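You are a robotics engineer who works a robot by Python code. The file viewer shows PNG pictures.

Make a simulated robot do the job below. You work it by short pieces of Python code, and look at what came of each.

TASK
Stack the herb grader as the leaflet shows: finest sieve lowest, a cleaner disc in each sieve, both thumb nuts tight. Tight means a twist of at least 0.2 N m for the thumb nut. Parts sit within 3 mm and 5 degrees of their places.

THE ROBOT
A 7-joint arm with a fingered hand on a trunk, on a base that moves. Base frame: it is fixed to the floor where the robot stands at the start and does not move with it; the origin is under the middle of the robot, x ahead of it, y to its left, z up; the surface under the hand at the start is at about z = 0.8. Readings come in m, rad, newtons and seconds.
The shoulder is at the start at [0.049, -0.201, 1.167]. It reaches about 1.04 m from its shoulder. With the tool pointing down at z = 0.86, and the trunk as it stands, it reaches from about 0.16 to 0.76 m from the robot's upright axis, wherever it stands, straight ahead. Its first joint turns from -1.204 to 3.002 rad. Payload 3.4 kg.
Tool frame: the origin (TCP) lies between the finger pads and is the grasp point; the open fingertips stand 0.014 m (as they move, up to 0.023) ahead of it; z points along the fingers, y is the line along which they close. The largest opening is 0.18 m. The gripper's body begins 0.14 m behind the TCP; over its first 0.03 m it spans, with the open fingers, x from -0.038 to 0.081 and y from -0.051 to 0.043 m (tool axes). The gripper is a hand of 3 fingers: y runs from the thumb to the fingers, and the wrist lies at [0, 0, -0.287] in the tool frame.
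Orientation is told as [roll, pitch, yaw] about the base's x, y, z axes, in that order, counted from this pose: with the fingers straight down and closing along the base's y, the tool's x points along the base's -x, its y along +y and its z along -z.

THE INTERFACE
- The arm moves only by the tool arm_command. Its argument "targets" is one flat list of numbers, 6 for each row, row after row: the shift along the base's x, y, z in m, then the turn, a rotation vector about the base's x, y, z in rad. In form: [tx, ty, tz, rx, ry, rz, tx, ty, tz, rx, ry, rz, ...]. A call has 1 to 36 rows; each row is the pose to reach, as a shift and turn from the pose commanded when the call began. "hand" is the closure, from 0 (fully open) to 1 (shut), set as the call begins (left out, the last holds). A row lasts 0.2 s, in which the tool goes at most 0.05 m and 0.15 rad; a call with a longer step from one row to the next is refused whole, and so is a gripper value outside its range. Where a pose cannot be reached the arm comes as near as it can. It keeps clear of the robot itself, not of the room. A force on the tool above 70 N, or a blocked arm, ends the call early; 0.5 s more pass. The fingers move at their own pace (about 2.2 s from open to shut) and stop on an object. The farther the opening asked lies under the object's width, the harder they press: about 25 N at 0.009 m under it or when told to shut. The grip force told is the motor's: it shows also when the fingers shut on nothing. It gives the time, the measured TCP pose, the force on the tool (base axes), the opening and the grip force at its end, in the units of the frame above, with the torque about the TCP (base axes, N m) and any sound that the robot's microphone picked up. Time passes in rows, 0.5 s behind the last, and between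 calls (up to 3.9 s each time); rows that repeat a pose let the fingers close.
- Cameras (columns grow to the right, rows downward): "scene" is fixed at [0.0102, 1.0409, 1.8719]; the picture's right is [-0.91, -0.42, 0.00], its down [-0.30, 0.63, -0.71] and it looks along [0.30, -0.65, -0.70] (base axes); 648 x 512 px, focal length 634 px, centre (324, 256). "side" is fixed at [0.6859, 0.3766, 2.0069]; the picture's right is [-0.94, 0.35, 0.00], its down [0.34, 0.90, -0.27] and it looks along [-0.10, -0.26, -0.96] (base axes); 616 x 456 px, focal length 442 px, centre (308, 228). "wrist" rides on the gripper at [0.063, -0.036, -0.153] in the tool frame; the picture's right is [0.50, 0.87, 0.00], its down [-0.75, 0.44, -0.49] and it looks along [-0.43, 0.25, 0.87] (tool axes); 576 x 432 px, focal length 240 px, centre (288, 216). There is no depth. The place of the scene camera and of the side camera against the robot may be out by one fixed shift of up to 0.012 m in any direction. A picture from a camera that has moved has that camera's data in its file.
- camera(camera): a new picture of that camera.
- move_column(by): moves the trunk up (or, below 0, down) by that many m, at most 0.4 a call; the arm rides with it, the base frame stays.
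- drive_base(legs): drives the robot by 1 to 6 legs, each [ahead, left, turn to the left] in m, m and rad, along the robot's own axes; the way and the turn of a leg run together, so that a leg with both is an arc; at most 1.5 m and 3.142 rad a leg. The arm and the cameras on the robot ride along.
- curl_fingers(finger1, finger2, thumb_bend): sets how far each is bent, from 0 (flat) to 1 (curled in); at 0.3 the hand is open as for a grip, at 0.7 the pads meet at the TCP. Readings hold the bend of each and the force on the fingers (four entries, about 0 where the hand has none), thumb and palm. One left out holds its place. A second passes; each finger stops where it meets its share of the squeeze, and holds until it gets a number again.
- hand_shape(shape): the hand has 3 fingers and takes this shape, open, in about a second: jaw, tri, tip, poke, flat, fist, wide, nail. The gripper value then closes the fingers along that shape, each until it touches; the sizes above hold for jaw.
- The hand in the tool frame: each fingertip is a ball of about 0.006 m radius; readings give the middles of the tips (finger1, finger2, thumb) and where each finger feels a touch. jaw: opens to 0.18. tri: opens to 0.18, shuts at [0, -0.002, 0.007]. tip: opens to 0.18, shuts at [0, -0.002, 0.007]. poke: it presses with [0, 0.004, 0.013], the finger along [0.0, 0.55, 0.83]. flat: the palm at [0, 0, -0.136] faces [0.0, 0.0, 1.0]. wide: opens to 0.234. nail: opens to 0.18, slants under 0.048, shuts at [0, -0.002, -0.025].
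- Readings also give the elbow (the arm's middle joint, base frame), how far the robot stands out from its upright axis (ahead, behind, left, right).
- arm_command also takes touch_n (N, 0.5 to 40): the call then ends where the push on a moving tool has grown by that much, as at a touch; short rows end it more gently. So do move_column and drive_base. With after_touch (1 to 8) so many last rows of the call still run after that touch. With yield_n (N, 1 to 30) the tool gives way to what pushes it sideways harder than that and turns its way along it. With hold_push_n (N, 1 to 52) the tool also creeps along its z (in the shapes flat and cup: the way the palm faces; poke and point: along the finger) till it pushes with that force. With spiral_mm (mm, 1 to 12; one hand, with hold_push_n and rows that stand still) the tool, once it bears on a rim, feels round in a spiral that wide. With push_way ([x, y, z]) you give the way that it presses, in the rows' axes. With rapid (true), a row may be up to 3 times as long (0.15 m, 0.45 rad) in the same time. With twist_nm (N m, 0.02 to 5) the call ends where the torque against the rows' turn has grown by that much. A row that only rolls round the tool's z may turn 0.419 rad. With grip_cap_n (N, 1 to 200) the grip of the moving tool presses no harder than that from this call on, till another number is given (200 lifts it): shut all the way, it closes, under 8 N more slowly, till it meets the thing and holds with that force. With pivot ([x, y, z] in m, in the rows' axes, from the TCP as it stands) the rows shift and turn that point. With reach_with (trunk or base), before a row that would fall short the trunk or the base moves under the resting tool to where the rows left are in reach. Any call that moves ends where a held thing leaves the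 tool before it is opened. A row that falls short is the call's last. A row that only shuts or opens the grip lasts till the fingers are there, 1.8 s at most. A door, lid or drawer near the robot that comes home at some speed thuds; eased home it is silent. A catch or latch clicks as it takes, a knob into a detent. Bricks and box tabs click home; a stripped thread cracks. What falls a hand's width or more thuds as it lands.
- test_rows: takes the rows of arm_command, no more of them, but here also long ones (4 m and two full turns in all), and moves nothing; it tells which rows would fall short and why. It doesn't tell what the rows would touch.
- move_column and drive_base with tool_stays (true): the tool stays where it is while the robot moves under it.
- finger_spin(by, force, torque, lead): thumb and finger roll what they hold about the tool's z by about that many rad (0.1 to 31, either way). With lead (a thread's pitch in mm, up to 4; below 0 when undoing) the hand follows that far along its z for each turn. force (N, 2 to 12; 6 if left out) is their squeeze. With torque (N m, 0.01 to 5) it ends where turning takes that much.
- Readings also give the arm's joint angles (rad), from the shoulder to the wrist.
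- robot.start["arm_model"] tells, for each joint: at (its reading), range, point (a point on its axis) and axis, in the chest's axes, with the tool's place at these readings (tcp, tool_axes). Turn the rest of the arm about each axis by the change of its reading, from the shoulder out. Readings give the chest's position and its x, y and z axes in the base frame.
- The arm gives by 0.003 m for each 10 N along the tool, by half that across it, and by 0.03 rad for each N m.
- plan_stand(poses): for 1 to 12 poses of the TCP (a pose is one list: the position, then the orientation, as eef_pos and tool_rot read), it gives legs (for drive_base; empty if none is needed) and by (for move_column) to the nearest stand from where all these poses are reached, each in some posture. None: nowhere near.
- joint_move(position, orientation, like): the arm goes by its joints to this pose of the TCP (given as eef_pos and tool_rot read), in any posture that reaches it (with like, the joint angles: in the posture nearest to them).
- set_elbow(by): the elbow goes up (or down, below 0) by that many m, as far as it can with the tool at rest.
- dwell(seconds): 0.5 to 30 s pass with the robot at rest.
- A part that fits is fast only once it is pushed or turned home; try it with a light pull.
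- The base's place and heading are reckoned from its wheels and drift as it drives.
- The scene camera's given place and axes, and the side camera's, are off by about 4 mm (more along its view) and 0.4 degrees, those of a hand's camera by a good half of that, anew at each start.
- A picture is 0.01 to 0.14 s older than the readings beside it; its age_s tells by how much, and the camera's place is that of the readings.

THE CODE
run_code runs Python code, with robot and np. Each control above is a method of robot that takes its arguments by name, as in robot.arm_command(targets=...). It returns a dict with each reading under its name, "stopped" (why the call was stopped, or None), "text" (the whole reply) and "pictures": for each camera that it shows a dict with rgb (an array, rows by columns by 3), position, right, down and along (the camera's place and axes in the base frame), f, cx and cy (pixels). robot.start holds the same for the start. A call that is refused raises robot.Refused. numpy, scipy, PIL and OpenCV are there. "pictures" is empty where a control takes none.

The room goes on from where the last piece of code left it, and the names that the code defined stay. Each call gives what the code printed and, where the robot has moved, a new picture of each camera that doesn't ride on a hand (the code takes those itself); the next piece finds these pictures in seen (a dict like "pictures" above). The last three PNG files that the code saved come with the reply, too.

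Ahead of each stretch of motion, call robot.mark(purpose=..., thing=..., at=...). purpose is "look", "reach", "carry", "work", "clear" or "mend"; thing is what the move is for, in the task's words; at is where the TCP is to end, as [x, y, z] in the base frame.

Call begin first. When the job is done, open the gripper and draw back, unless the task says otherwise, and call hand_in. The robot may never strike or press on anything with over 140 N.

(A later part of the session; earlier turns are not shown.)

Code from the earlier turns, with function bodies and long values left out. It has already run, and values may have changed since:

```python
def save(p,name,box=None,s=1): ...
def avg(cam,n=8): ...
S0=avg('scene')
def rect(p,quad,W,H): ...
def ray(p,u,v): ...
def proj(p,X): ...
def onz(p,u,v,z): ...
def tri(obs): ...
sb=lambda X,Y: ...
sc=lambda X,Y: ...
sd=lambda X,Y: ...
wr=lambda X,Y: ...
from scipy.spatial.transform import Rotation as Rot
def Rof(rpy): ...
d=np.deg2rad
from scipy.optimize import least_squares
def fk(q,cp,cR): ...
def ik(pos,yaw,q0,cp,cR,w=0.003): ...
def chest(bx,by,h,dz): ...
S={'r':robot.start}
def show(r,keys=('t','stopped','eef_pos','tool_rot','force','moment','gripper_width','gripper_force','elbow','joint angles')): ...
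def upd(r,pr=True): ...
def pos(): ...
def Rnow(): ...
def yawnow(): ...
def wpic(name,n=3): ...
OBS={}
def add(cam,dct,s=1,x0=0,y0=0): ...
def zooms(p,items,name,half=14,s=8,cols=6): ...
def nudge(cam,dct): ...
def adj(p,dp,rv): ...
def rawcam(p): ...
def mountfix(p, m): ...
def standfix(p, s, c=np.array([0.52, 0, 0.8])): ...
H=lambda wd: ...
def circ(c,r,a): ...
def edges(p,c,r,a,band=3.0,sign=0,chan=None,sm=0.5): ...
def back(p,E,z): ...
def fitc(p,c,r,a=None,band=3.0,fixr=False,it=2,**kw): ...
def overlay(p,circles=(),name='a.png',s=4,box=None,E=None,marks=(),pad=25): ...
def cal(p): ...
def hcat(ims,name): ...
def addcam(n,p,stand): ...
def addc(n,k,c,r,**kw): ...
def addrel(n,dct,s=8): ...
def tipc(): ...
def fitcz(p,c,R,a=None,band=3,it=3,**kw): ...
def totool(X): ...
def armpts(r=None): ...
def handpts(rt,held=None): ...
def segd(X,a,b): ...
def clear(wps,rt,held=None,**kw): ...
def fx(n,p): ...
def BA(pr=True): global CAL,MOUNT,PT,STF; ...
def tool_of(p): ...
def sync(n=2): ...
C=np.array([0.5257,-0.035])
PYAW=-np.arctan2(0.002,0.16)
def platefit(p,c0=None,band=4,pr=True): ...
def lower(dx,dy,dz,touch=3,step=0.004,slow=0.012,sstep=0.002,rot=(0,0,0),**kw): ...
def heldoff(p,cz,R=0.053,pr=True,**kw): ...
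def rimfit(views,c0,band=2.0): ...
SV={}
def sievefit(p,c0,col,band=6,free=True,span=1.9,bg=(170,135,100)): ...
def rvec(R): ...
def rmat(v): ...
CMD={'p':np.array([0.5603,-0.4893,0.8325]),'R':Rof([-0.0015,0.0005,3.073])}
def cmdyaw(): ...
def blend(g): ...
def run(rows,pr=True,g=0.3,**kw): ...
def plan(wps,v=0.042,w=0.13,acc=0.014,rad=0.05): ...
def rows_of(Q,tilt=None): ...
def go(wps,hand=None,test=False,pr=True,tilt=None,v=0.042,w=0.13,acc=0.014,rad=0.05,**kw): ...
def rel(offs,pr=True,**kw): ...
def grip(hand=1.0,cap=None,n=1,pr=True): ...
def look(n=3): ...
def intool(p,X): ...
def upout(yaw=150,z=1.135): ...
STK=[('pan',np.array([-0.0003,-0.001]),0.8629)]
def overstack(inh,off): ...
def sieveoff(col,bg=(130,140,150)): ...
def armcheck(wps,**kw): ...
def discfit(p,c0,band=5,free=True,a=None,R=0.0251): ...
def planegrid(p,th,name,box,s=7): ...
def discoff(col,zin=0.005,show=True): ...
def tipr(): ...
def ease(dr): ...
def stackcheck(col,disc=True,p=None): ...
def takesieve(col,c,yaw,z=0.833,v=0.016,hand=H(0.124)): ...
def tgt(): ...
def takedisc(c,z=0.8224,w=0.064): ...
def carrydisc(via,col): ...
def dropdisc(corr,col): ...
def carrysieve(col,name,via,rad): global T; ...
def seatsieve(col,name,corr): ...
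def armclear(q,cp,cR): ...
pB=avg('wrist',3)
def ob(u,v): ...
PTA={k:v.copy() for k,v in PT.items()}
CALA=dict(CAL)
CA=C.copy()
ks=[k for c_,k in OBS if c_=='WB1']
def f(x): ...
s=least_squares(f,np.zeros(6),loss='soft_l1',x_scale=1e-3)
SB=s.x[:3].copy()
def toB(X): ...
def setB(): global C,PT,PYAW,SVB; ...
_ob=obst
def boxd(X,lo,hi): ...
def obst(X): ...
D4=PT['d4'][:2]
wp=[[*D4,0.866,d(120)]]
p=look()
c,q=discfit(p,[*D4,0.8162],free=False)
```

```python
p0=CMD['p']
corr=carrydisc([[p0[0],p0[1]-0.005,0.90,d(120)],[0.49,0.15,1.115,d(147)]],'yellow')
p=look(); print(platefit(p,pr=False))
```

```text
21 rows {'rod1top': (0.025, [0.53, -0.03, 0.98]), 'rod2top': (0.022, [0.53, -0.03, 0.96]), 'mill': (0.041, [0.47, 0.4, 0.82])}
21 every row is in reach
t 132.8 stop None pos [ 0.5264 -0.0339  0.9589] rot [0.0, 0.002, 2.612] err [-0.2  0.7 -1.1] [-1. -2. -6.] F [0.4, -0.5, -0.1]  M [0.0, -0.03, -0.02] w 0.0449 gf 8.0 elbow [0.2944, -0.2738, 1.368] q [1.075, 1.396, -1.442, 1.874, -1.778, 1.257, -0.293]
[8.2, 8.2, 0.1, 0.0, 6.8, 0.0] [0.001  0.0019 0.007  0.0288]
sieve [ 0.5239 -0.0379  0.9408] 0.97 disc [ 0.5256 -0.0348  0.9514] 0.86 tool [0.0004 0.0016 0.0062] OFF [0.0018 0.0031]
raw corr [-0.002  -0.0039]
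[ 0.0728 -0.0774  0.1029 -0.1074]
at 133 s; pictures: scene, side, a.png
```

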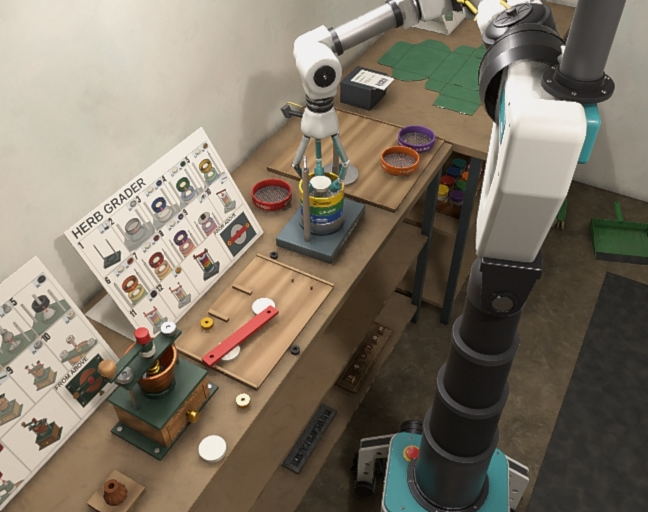

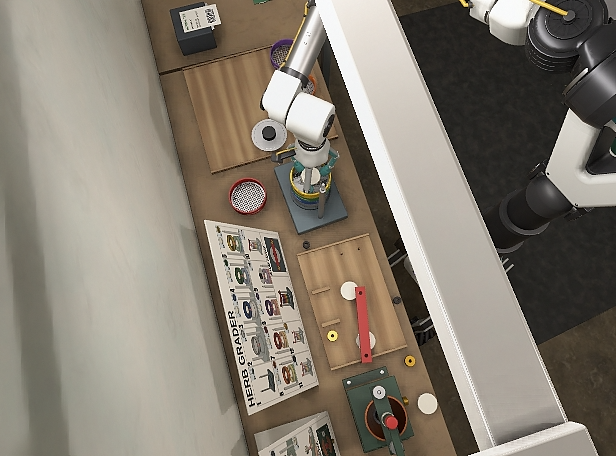

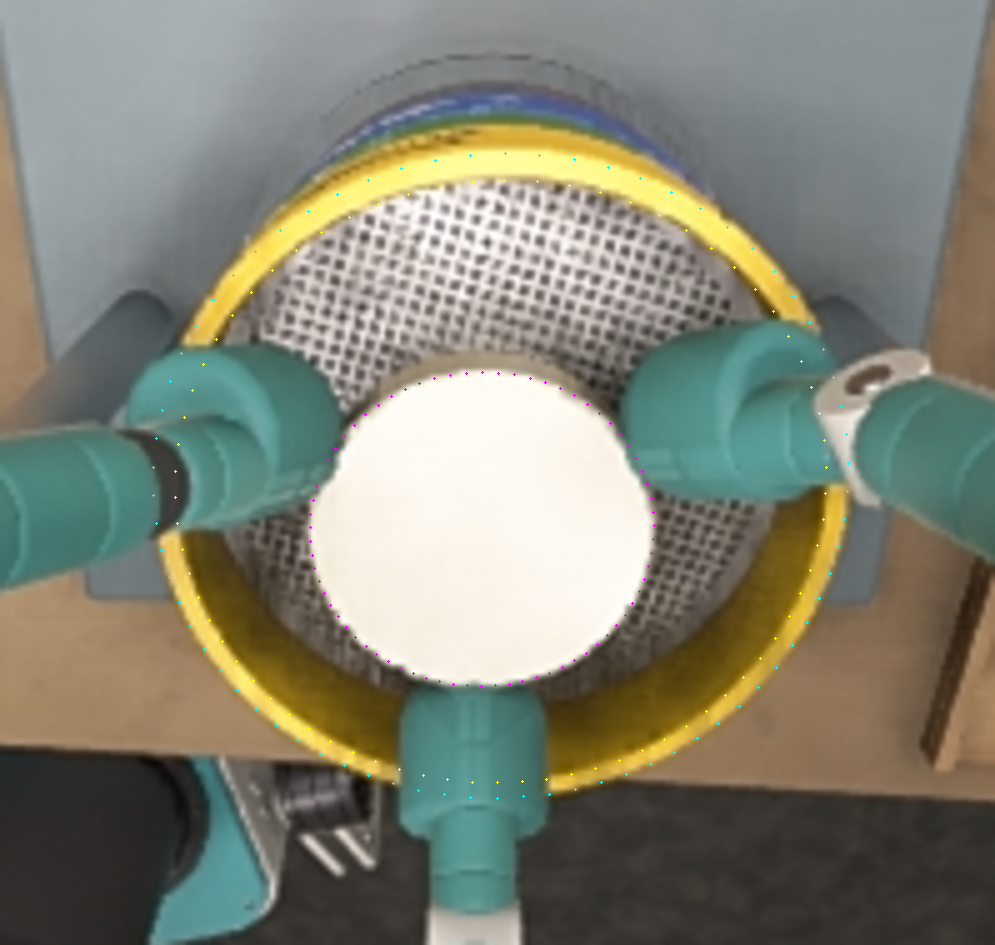

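```python
SB=np.array([0.0004,0.0026,0.002]); setB(); print(C)
dropdisc([-0.0017,-0.003],'yellow')
```

```text
[ 0.5252 -0.0376]
t 134.6 stop None pos [ 0.5247 -0.0373  0.9384] rot [0.0, 0.0, 2.612] err [-0.1  0.1 -0.1] [ 0.  1. -4.] F [-0.1, 0.1, -0.5]  M [-0.01, 0.01, 0.01] w 0.0449 gf 8.6 elbow [0.2908, -0.274, 1.3645] q [1.045, 1.389, -1.456, 1.85, -1.796, 1.213, -0.3]
sieve [ 0.524  -0.0389  0.9408] 0.97 disc [ 0.5239 -0.0404  0.931 ] 0.76 tool [0.0002 0.0018 0.0068] OFF [-0.0001 -0.0015]
[0.0347 0.0318 0.0318] [2.3, 2.1, 0.0, 0.0, 0.0, 0.1] [[0.043, 0.0267, -0.0047], [-0.0421, 0.0258, -0.0046], None] [0.3, 2.4, 1.1]
plate [ 0.524  -0.0372] sieve [ 0.5214 -0.0385  0.9405] 0.99 off [-0.0027 -0.0013]
disc [ 0.5225 -0.0389  0.929 ] 0.76 [ 0.5223 -0.039   0.9286] 0.81 off sieve [ 0.0011 -0.0004] off axis [-0.0015 -0.0017]
at 136 s; pictures: scene, side, a.png
```

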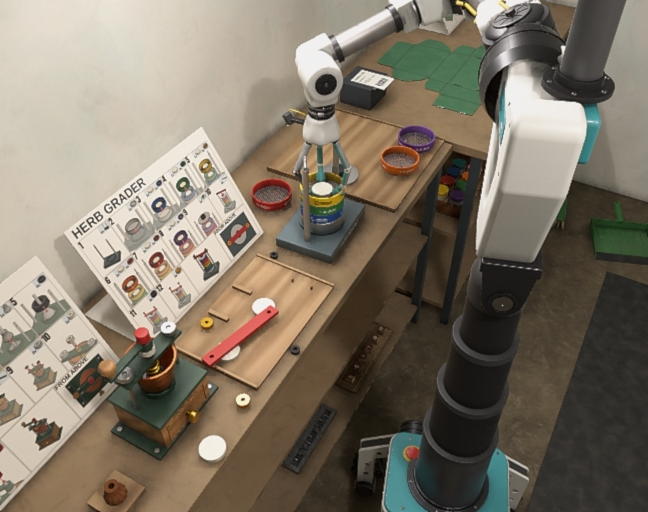

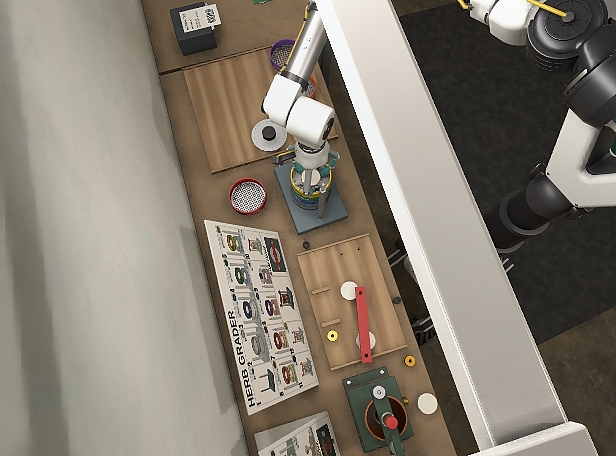

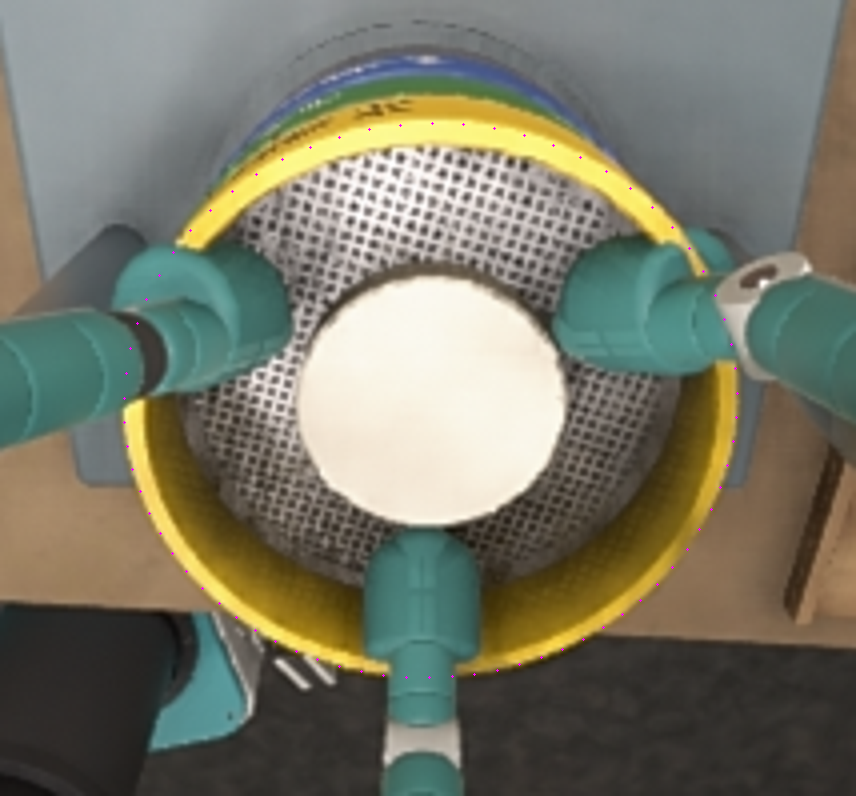

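```python
robot.mark(purpose='mend',thing='yellow sieve (2 mm)',at=list(CMD['p']+[0.0026,0.002,0]))
r=rel([[0.0009,0.0007,0],[0.0018,0.0014,0],[0.0026,0.002,0]]); print(r['finger forces'],r.get('touch'))
p,cs,pc=stackcheck('yellow'); STK[-1]=(STK[-1][0],cs[:2]-pc,STK[-1][2]); overlay(p,[(cs,0.053)],'a.png',s=4,pad=30)
```

```text
t 137.2 stop None pos [ 0.5271 -0.0356  0.9391] rot [0.002, 0.0, 2.612] err [-0.4 -0.2  0.6] [-1.  1. -2.] F [-0.5, 1.2, 2.4]  M [-0.07, 0.05, -0.01] w 0.0552 gf 0.1 elbow [0.2989, -0.2738, 1.3589] q [1.047, 1.381, -1.454, 1.847, -1.796, 1.22, -0.298]
[2.5, 2.0, 0.1, 0.0, 0.0, 0.1] [[0.0454, 0.0265, -0.0041], [-0.0448, 0.0257, -0.0049], None]
plate [ 0.5249 -0.0381] sieve [ 0.5226 -0.0395  0.9414] 0.98 off [-0.0023 -0.0015]
disc [ 0.5237 -0.0399  0.9299] 0.7 [ 0.5236 -0.0399  0.9296] 0.72 off sieve [ 0.0011 -0.0003] off axis [-0.0012 -0.0018]
at 137 s; pictures: scene, side, a.png
```

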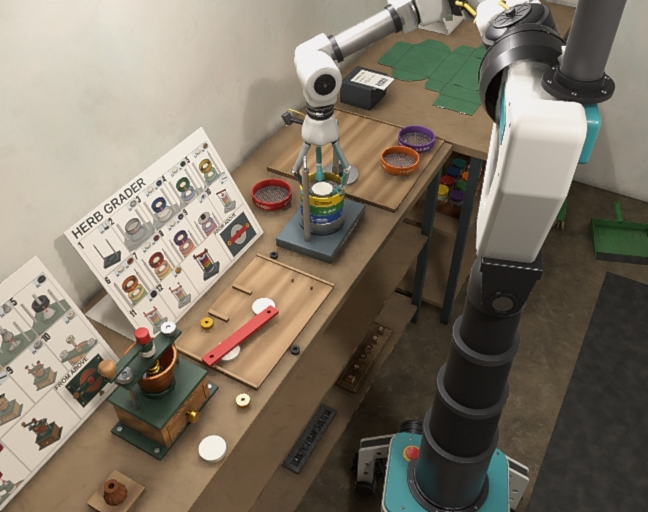

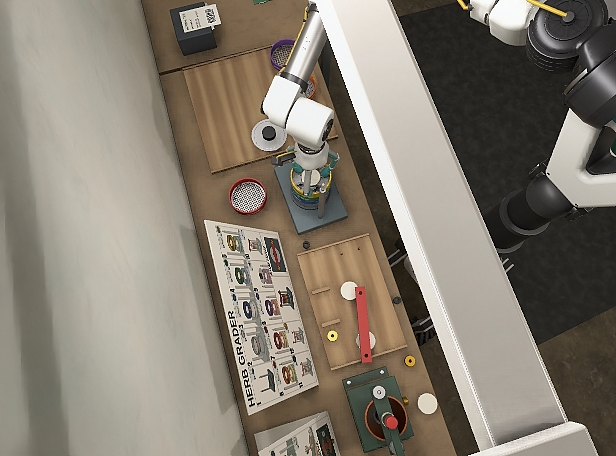

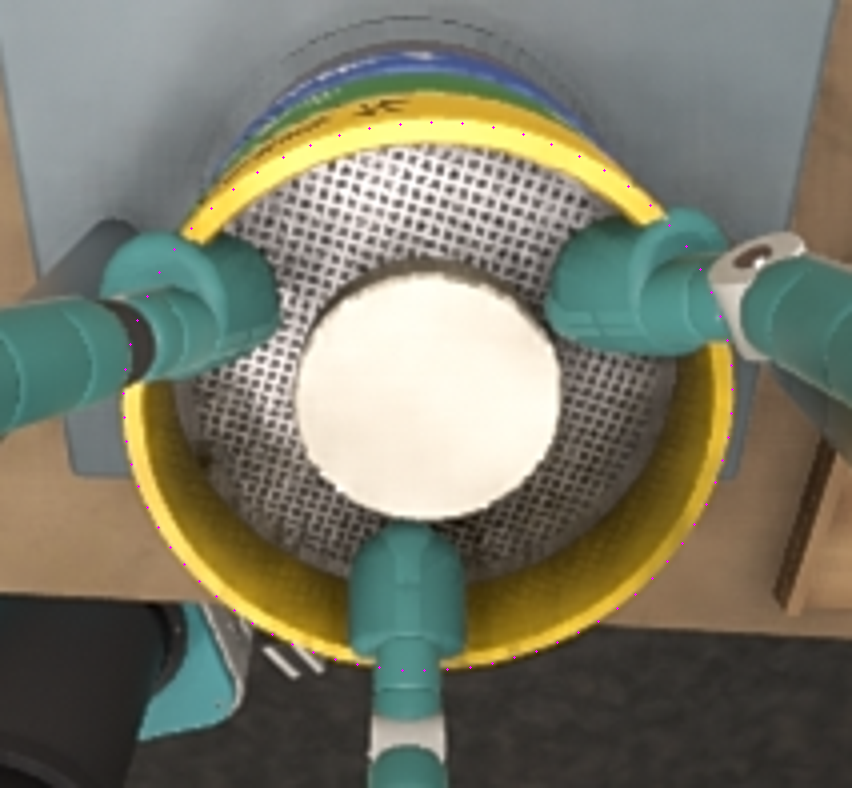

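```python
O=SVB['orange'][:2]+[0.001,0]
wp=upout(z=1.125)+[[0.485,-0.19,1.115,d(150)],[*O,0.99,d(152)],[*O,0.915,d(152)]]
rad=[0.04,0.05,0.05]
m=clear(wp,0.034,rad=rad); ok=go(wp+[[*O,0.833,d(152)]],test=True,rad=rad+[0.01]); assert m>0.014 and ok
robot.mark(purpose='reach',thing='orange sieve (2.8 mm)',at=[*O,0.833])
r=go(wp,rad=rad)
p=look(); c,q=sievefit(p,[*O,0.8368],'orange'); print(c,q,c-p['tp'],c-CMD['p'])
overlay(p,[(c,0.053),(c,0.0497)],'a.png',s=2,box=(0,0,576,432))
Dn=fx('D',avg('side')); Sn=fx('S',avg('scene'))
cs=[(np.r_[C,z],0.053) for z in(0.941,)]+[(np.r_[C,0.9295],0.025)]
hcat([overlay(Dn,cs,None,s=12,pad=10),overlay(Sn,cs+[(np.r_[C,z],0.053) for z in(0.915,0.889,0.863,0.837)],None,s=10,pad=8)],'b.png')
```

```text
18 rows {'rod1top': (0.024, [0.5, -0.15, 1.12]), 'rod2top': (0.024, [0.53, -0.04, 0.99])}
20 every row is in reach
t 141.1 stop None pos [ 0.436  -0.3636  0.914 ] rot [0.008, -0.002, 2.653] err [ 0.3 -1.1 -1. ] [-6.  6.  0.] F [-0.4, 0.5, 0.6]  M [0.0, 0.01, 0.01] w 0.0551 gf 0.1 elbow [0.1485, -0.3181, 1.4252] q [1.152, 1.82, -1.864, 1.442, -1.353, 0.892, -1.309]
[ 0.4369 -0.3635  0.8362] 0.99 [ 0.0001  0.0003 -0.0785] [ 0.0011 -0.0007 -0.0785]
at 141 s; pictures: scene, side, a.png, b.png
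```

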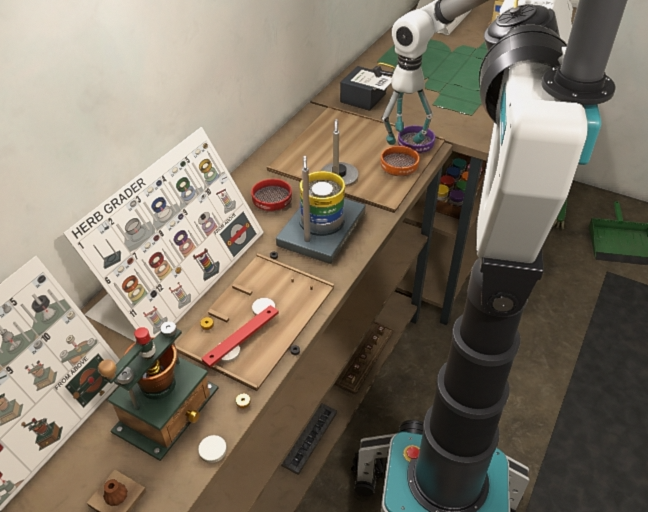

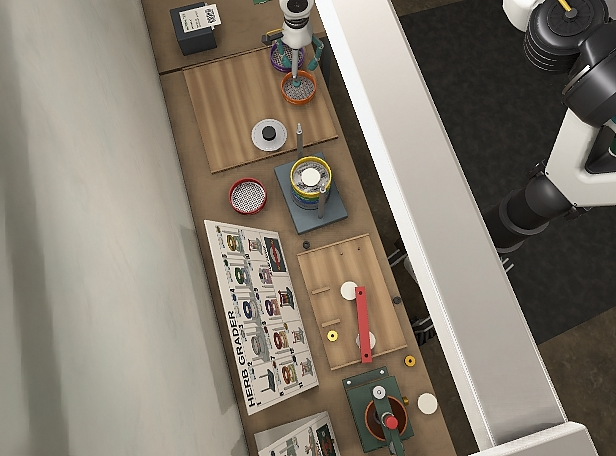

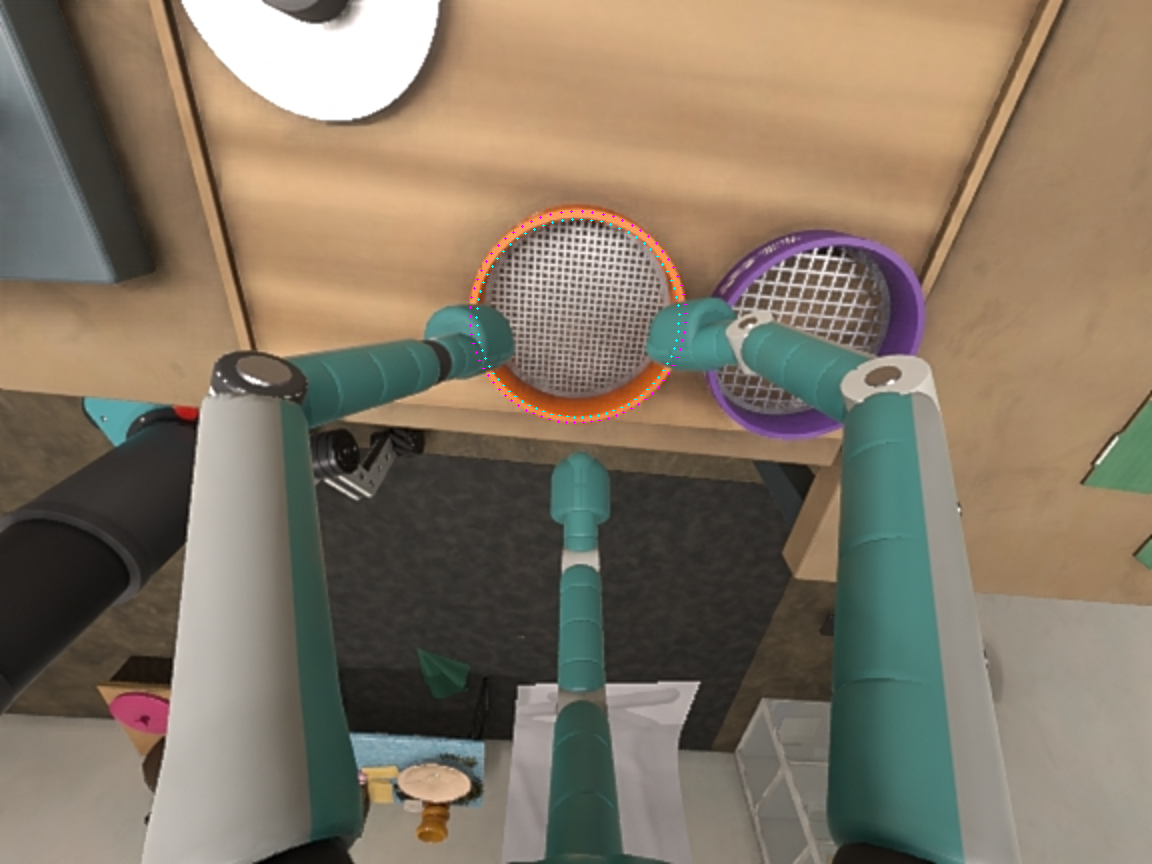

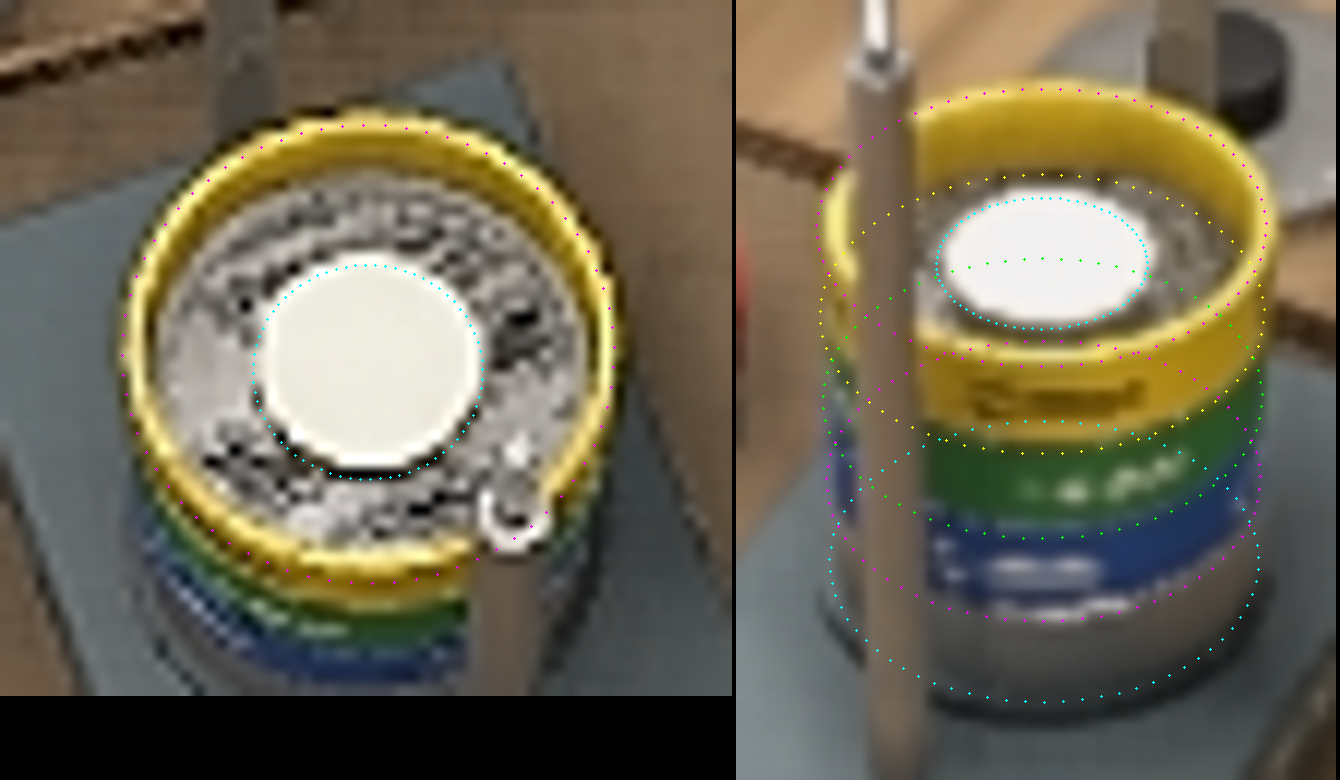

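```python
inh=takesieve('orange',[0.4368,-0.363],152)
p0=CMD['p']
assert S['r']['gripper_force']>5 and 0.09<S['r']['gripper_width']<0.105
STK[-1]=('yellow',np.array([-0.0021,-0.0016]),0.941)
corr=carrysieve('orange','orange sieve (2.8 mm)',[[p0[0],p0[1],0.93,d(152)],[0.465,-0.21,1.14,d(150)]],[0.05,0.05,0.045])
```

```text
t 143.1 stop None pos [ 0.4363 -0.3646  0.8325] rot [-0.001, 0.001, 2.654] err [-0.5 -1.6 -0.5] [ 0. -1.  1.] F [0.5, 0.7, 0.0]  M [0.03, 0.04, 0.0] w 0.1258 gf 0.0 elbow [0.1977, -0.3102, 1.3963] q [1.08, 1.66, -2.051, 1.304, -1.15, 0.661, -1.414]
t 144.9 stop None pos [ 0.4362 -0.3645  0.8324] rot [0.0, 0.001, 2.654] err [-0.5 -1.  -0.4] [-1. -0.  1.] F [-0.8, -0.3, -0.7] [0.1, 0.11, 0.16] M [-0.02, -0.04, 0.01] w 0.0975 gf 8.1 elbow [0.1977, -0.3102, 1.3963] q [1.079, 1.662, -2.051, 1.304, -1.152, 0.661, -1.414]
tips [[0.0487, 0.0276, 0.0072], [-0.0466, 0.0279, 0.0082], [-0.0001, -0.0555, 0.0064]] [6.6, 6.2, 0.1, 0.1, 6.8, 0.1] centre [ 0.001  -0.0002  0.0073  0.0553]
[ 0.4352 -0.3645  0.8361] 0.96 tool [-0.0013  0.0007 -0.0051]
[ 0.5244 -0.0387] 0.9618845225204029 [-0.0016 -0.0012]
20 rows {'rod1top': (0.018, [0.52, -0.04, 0.98]), 'rod2top': (0.02, [0.52, -0.04, 1.06])}
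20 every row is in reach
t 149.4 stop None pos [ 0.5237 -0.037   0.9767] rot [-0.007, -0.001, 2.625] err [-0.7  1.7  0.8] [ 7. -3.  7.] F [0.8, -0.5, -0.6]  M [0.01, -0.01, 0.0] w 0.097 gf 7.9 elbow [0.2833, -0.2802, 1.3712] q [1.019, 1.424, -1.346, 1.901, -1.763, 1.288, -0.318]
edges [ 0.0746     nan  0.1045 -0.1055] plate [ 0.5242 -0.0381] part [ 0.5226 -0.0356  0.98  ] 0.92 tool [-0.0012  0.0002 -0.005 ] OFF [-0.0015  0.0025]
raw corr [-0.0001 -0.0038]
at 149 s; pictures: scene, side, a.png, b.png
```

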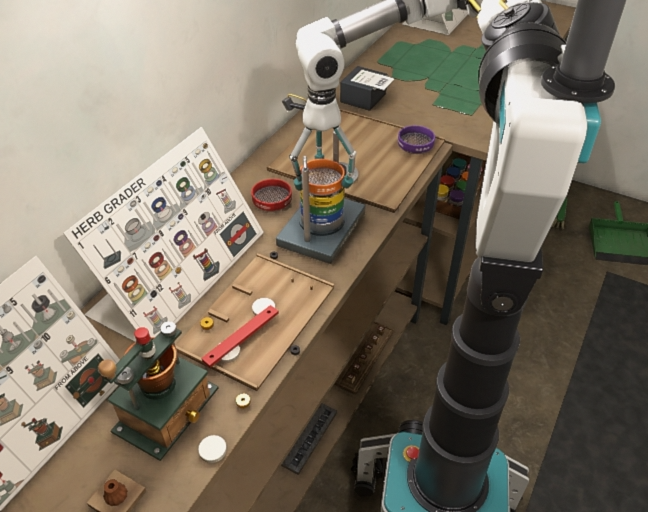

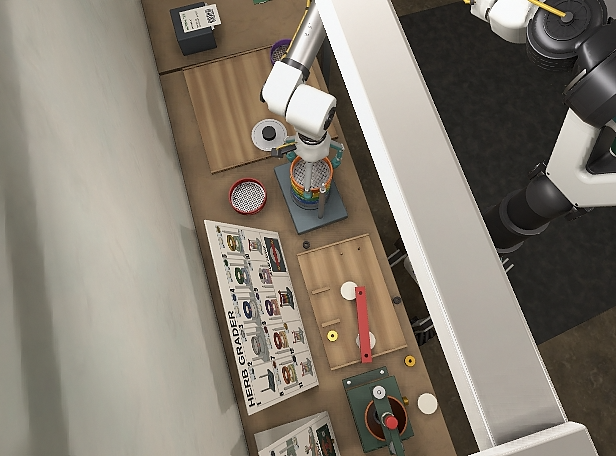

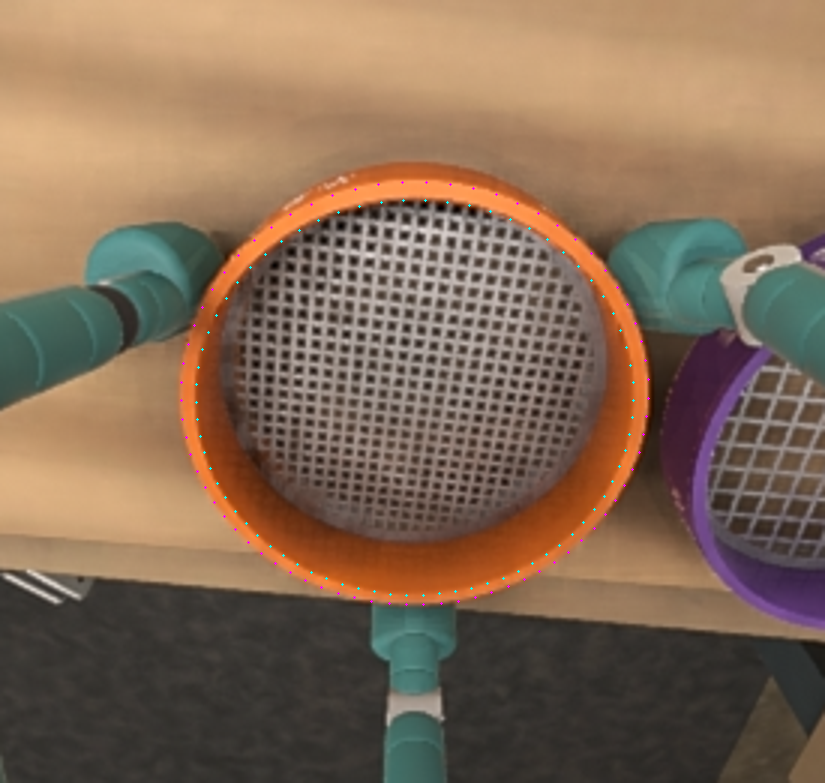

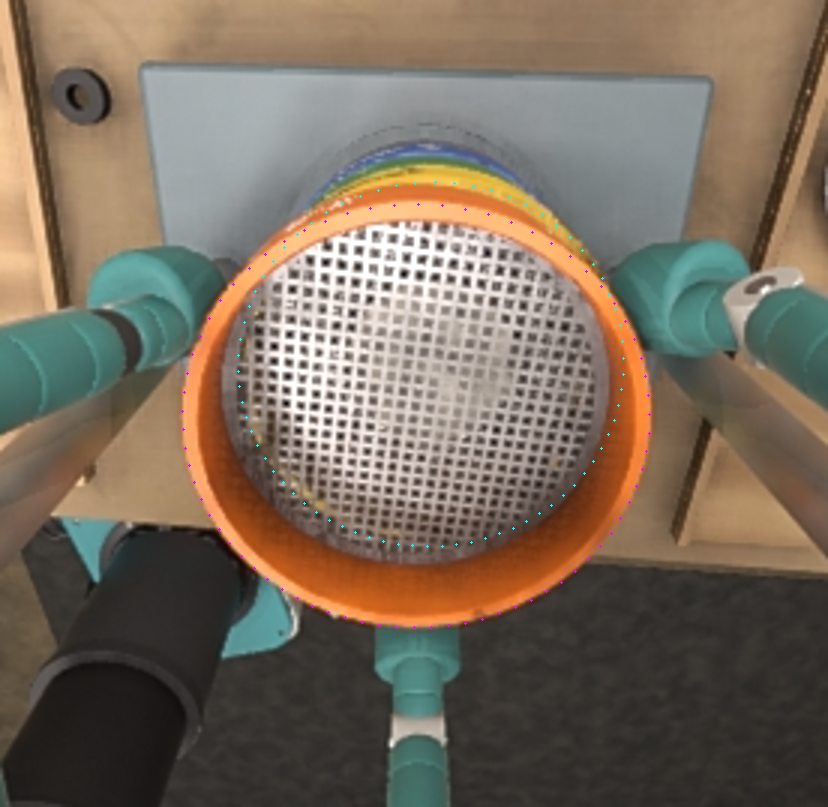

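```python
r=lower(0.0,-0.0021,0.020,touch=4,slow=0.012)
p,c,pc=sieveoff('orange'); print('pitch',c[2]-STK[-1][2],pos()[2]-intool(p,c)[2]-STK[-1][2]); overlay(p,[(c,0.053),(np.r_[pc+STK[-1][1],STK[-1][2]],0.053)],'a.png',s=4,pad=40)
```

```text
t 151.5 stop stopped in row 8: the force on the tool changed by as much a pos [ 0.5234 -0.0408  0.9617] rot [-0.005, 0.001, 2.625] err [-0.8 -0.5  0. ] [ 2. -3.  5.] F [0.2, -0.6, 0.6]  M [-0.05, 0.02, 0.01] w 0.0966 gf 8.1 elbow [0.2844, -0.2807, 1.3686] q [0.998, 1.415, -1.354, 1.88, -1.775, 1.262, -0.326]
edges [ 0.0735     nan  0.1047 -0.1054] plate [ 0.5231 -0.0379] part [ 0.522  -0.039   0.9668] 1.0 tool [-0.001   0.0005 -0.0054] OFF [-0.0011 -0.0011]
pitch 0.025820962784474988 0.026111005503271056
at 152 s; pictures: scene, side, a.png
```

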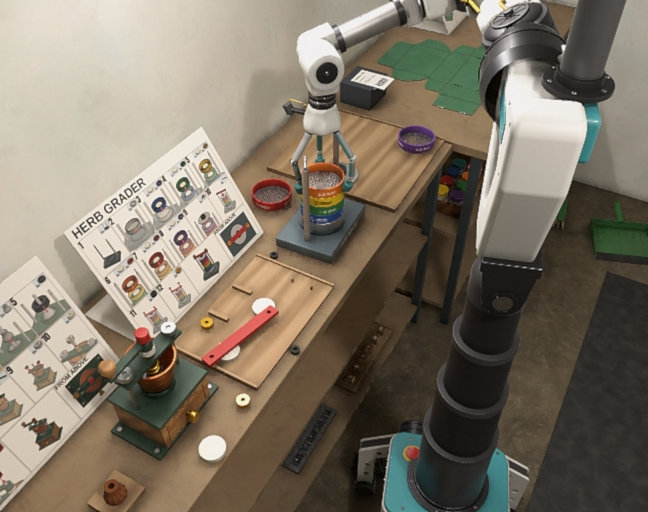

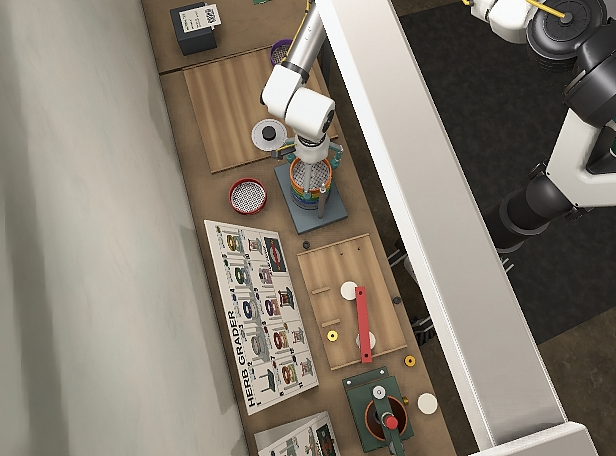

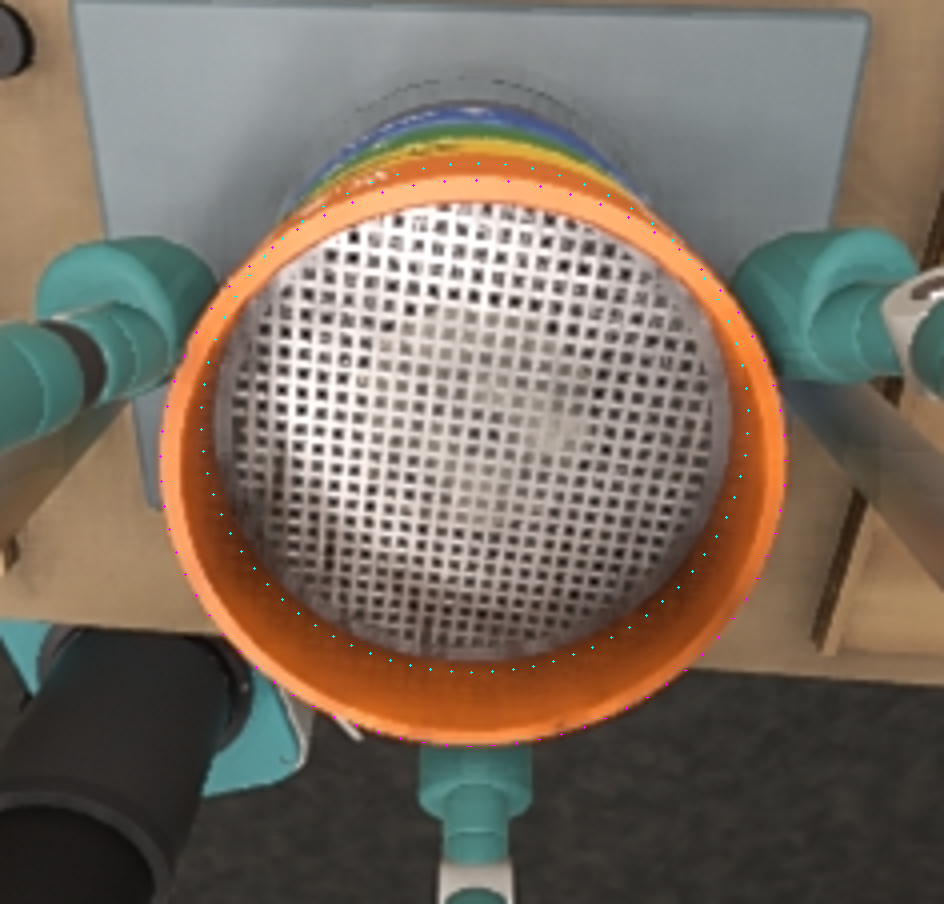

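```python
robot.mark(purpose='work',thing='orange sieve (2.8 mm)',at=list(CMD['p']+[0.0023,0.0018,0]))
r=rel([[0.0011,0.0009,0],[0.0023,0.0018,0]])
STK.append(('orange',np.array([0.0005,0.0005]),0.967))
p,cs,pc=stackcheck('orange',False)
overlay(p,[(cs,0.053)]+[(np.r_[pc,z],0.053) for z in(0.941,0.915)],'a.png',s=8,box=(210,95,375,175))
Sn=fx('S',avg('scene'))
overlay(Sn,[(np.r_[C,z],0.053) for z in(0.967,0.941,0.915,0.889,0.863,0.837)],'b.png',s=12,pad=8)
```

```text
t 152.3 stop None pos [ 0.5258 -0.0377  0.9621] rot [-0.005, -0.001, 2.625] err [-0.5  0.9  0.4] [ 2. -0.  4.] F [-0.5, -1.2, 0.8]  M [-0.04, 0.02, -0.02] w 0.0966 gf 7.6 elbow [0.2899, -0.2785, 1.3651] q [1.0, 1.408, -1.353, 1.876, -1.777, 1.267, -0.323]
plate [ 0.5242 -0.0382] sieve [ 0.5242 -0.0367  0.9687] 1.0 off [0.     0.0015]
at 152 s; pictures: scene, side, a.png, b.png
```

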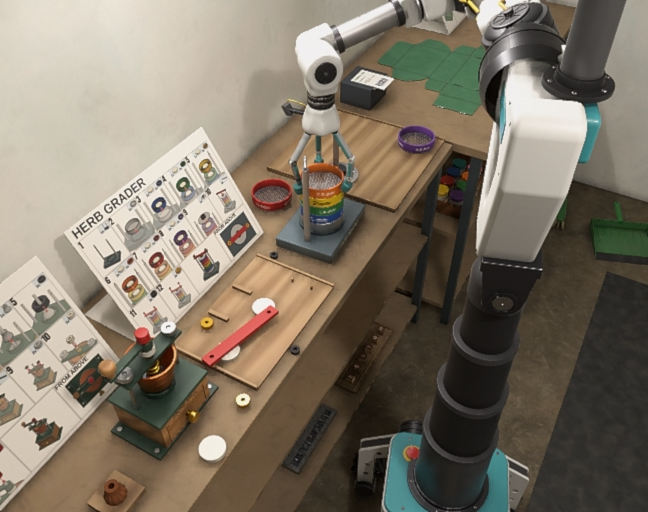

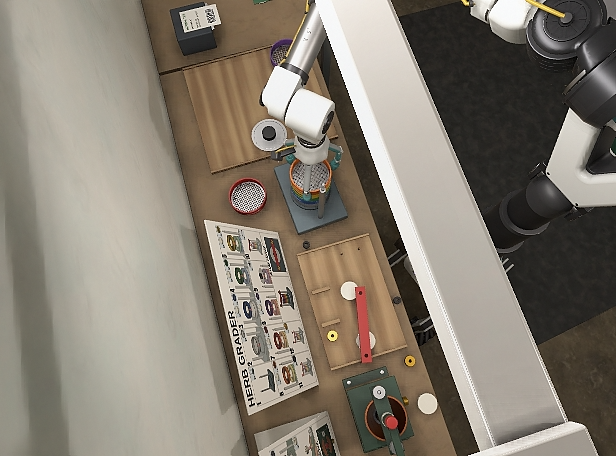

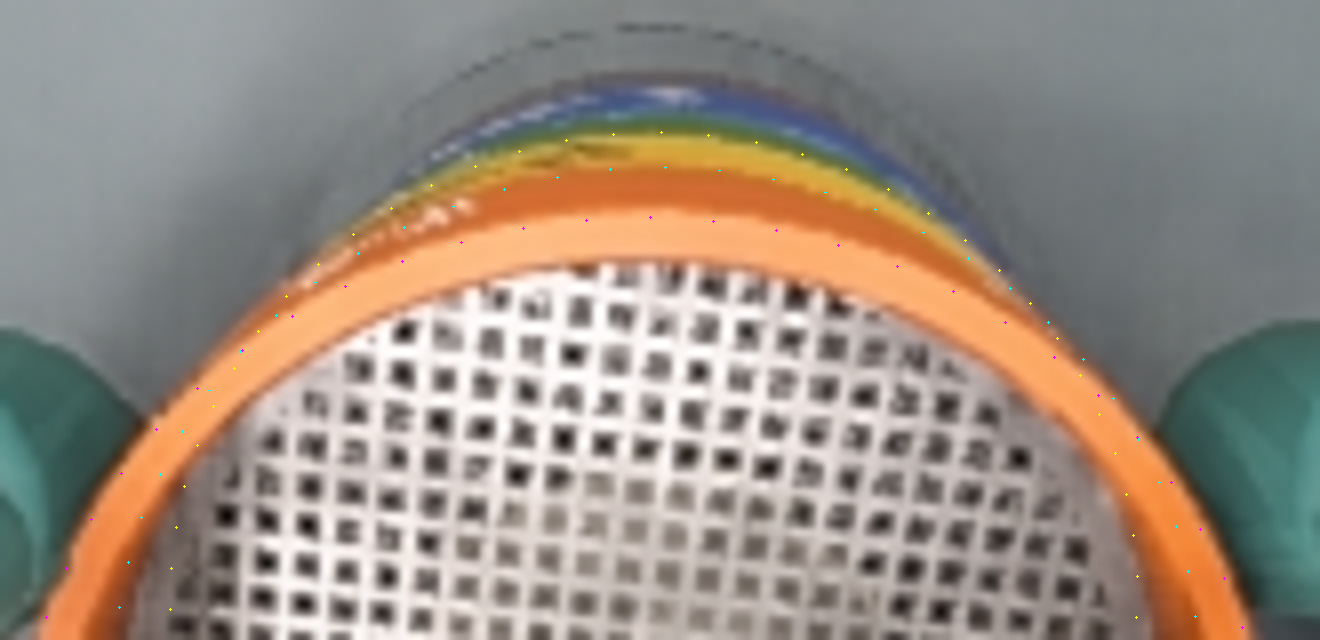

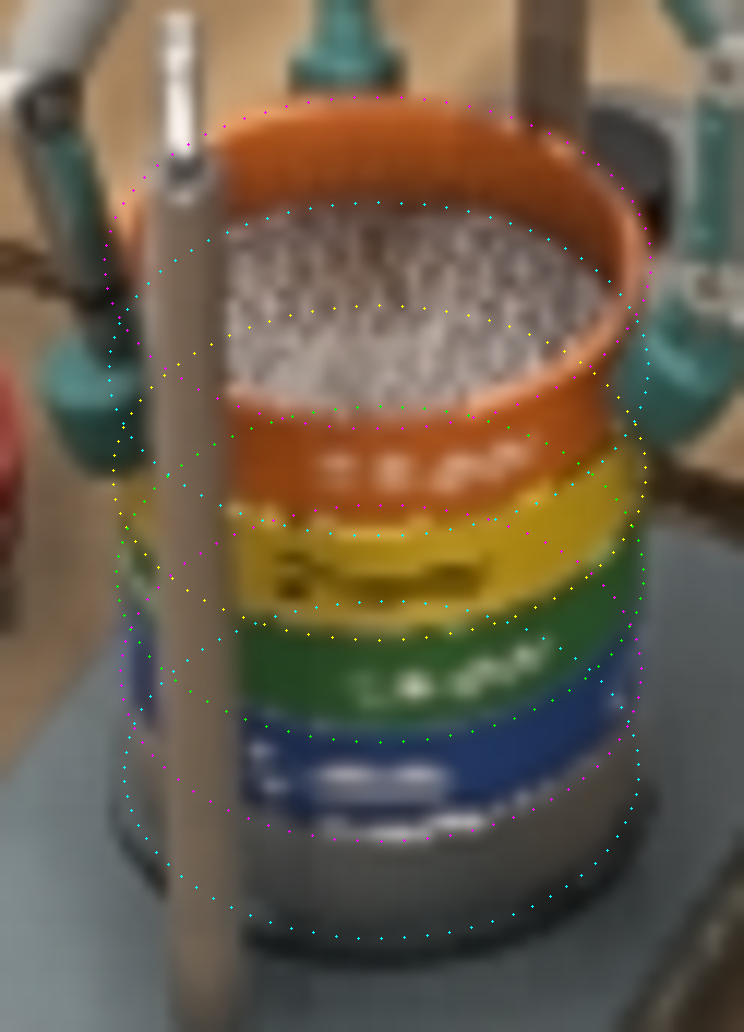

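```python
robot.mark(purpose='clear',thing='orange sieve (2.8 mm)',at=[*CMD['p'][:2],1.12])
r=grip(H(0.122),pr=False)
p,cs,pc=stackcheck('orange',False); STK[-1]=('orange',cs[:2]-pc,0.967)
C=C+[-0.0004,-0.0004]
D6_=PT['d6'][:2]+[-0.001,0]; print(D6_)
wp=upout()+[[0.49,0.16,1.13,d(110)],[0.445,0.55,0.99,d(30)],[*D6_,0.858,d(28)]]
rad=[0.04,0.06,0.06]
m=clear(wp,0.067,rad=rad); ok=go(wp+[[*D6_,0.814,d(28)]],test=True,rad=rad+[0.01]); armcheck(wp+[[*D6_,0.814,d(28)]],rad=rad+[0.01])
```

```text
plate [ 0.5243 -0.0394] sieve [ 0.5244 -0.0376  0.9681] 0.97 off [0.0001 0.0018]
[0.4506 0.5935]
27 rows {'rod1top': (0.023, [0.53, -0.04, 1.04]), 'rod2top': (0.02, [0.53, -0.04, 0.96]), 'mill': (0.021, [0.45, 0.59, 0.86])}
28 every row is in reach
arm (0.034, 'mill', array([0.45, 0.59, 0.81]), array([0.37, 0.26, 1.2 ])) last q [ 0.95 -0.28 -1.4   0.68 -2.22  1.33  2.31] elbow [0.3749 0.2592 1.2046] 0.0
at 154 s; pictures: scene, side
```

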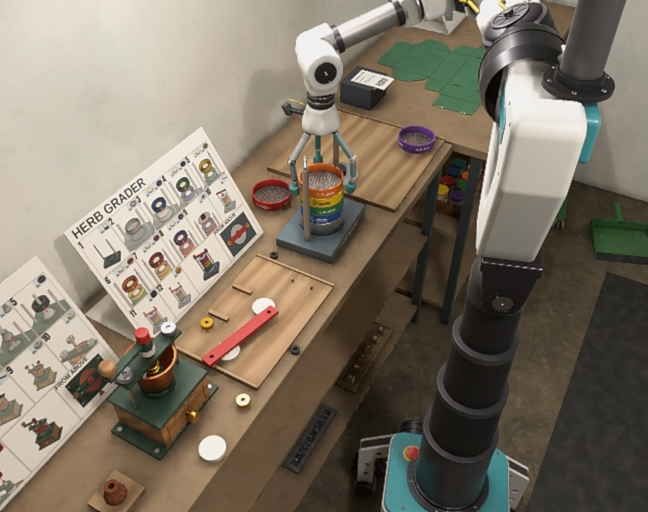

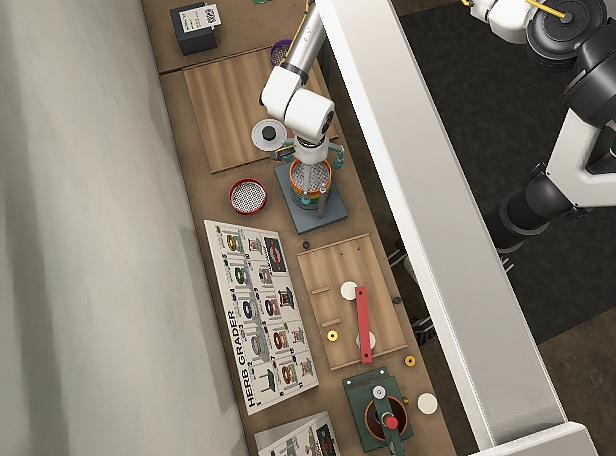

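```python
robot.mark(purpose='reach',thing='cleaner disc',at=[*D6_,0.815])
r=go(wp,rad=rad)
p=look(); c,q=discfit(p,[*D6_,0.8082],free=False); print(c,q,c-p['tp'],c-CMD['p'],discfit(p,[*D6_,0.8082]))
overlay(p,[(c,0.025)],'a.png',s=2,box=(0,0,576,432))
save(avg('scene',4),'b.png',(80,220,300,480),4)
```

```text
t 160.7 stop None pos [0.4491 0.5925 0.8555] rot [0.002, 0.001, 0.486] err [-1.5 -1.  -2.5] [ 1.  2. -3.] F [0.4, 0.1, 0.5]  M [0.0, 0.03, 0.02] w 0.121 gf 0.1 elbow [0.3984, 0.2471, 1.2153] q [0.995, -0.206, -1.401, 0.89, -2.196, 1.429, 2.419]
[0.4524 0.5948 0.8082] 1.0 [ 0.0035  0.0019 -0.0479] [ 0.0023  0.0016 -0.0491] (array([0.4525, 0.595 , 0.8078]), 1.0)
at 161 s; pictures: scene, side, a.png, b.png
```

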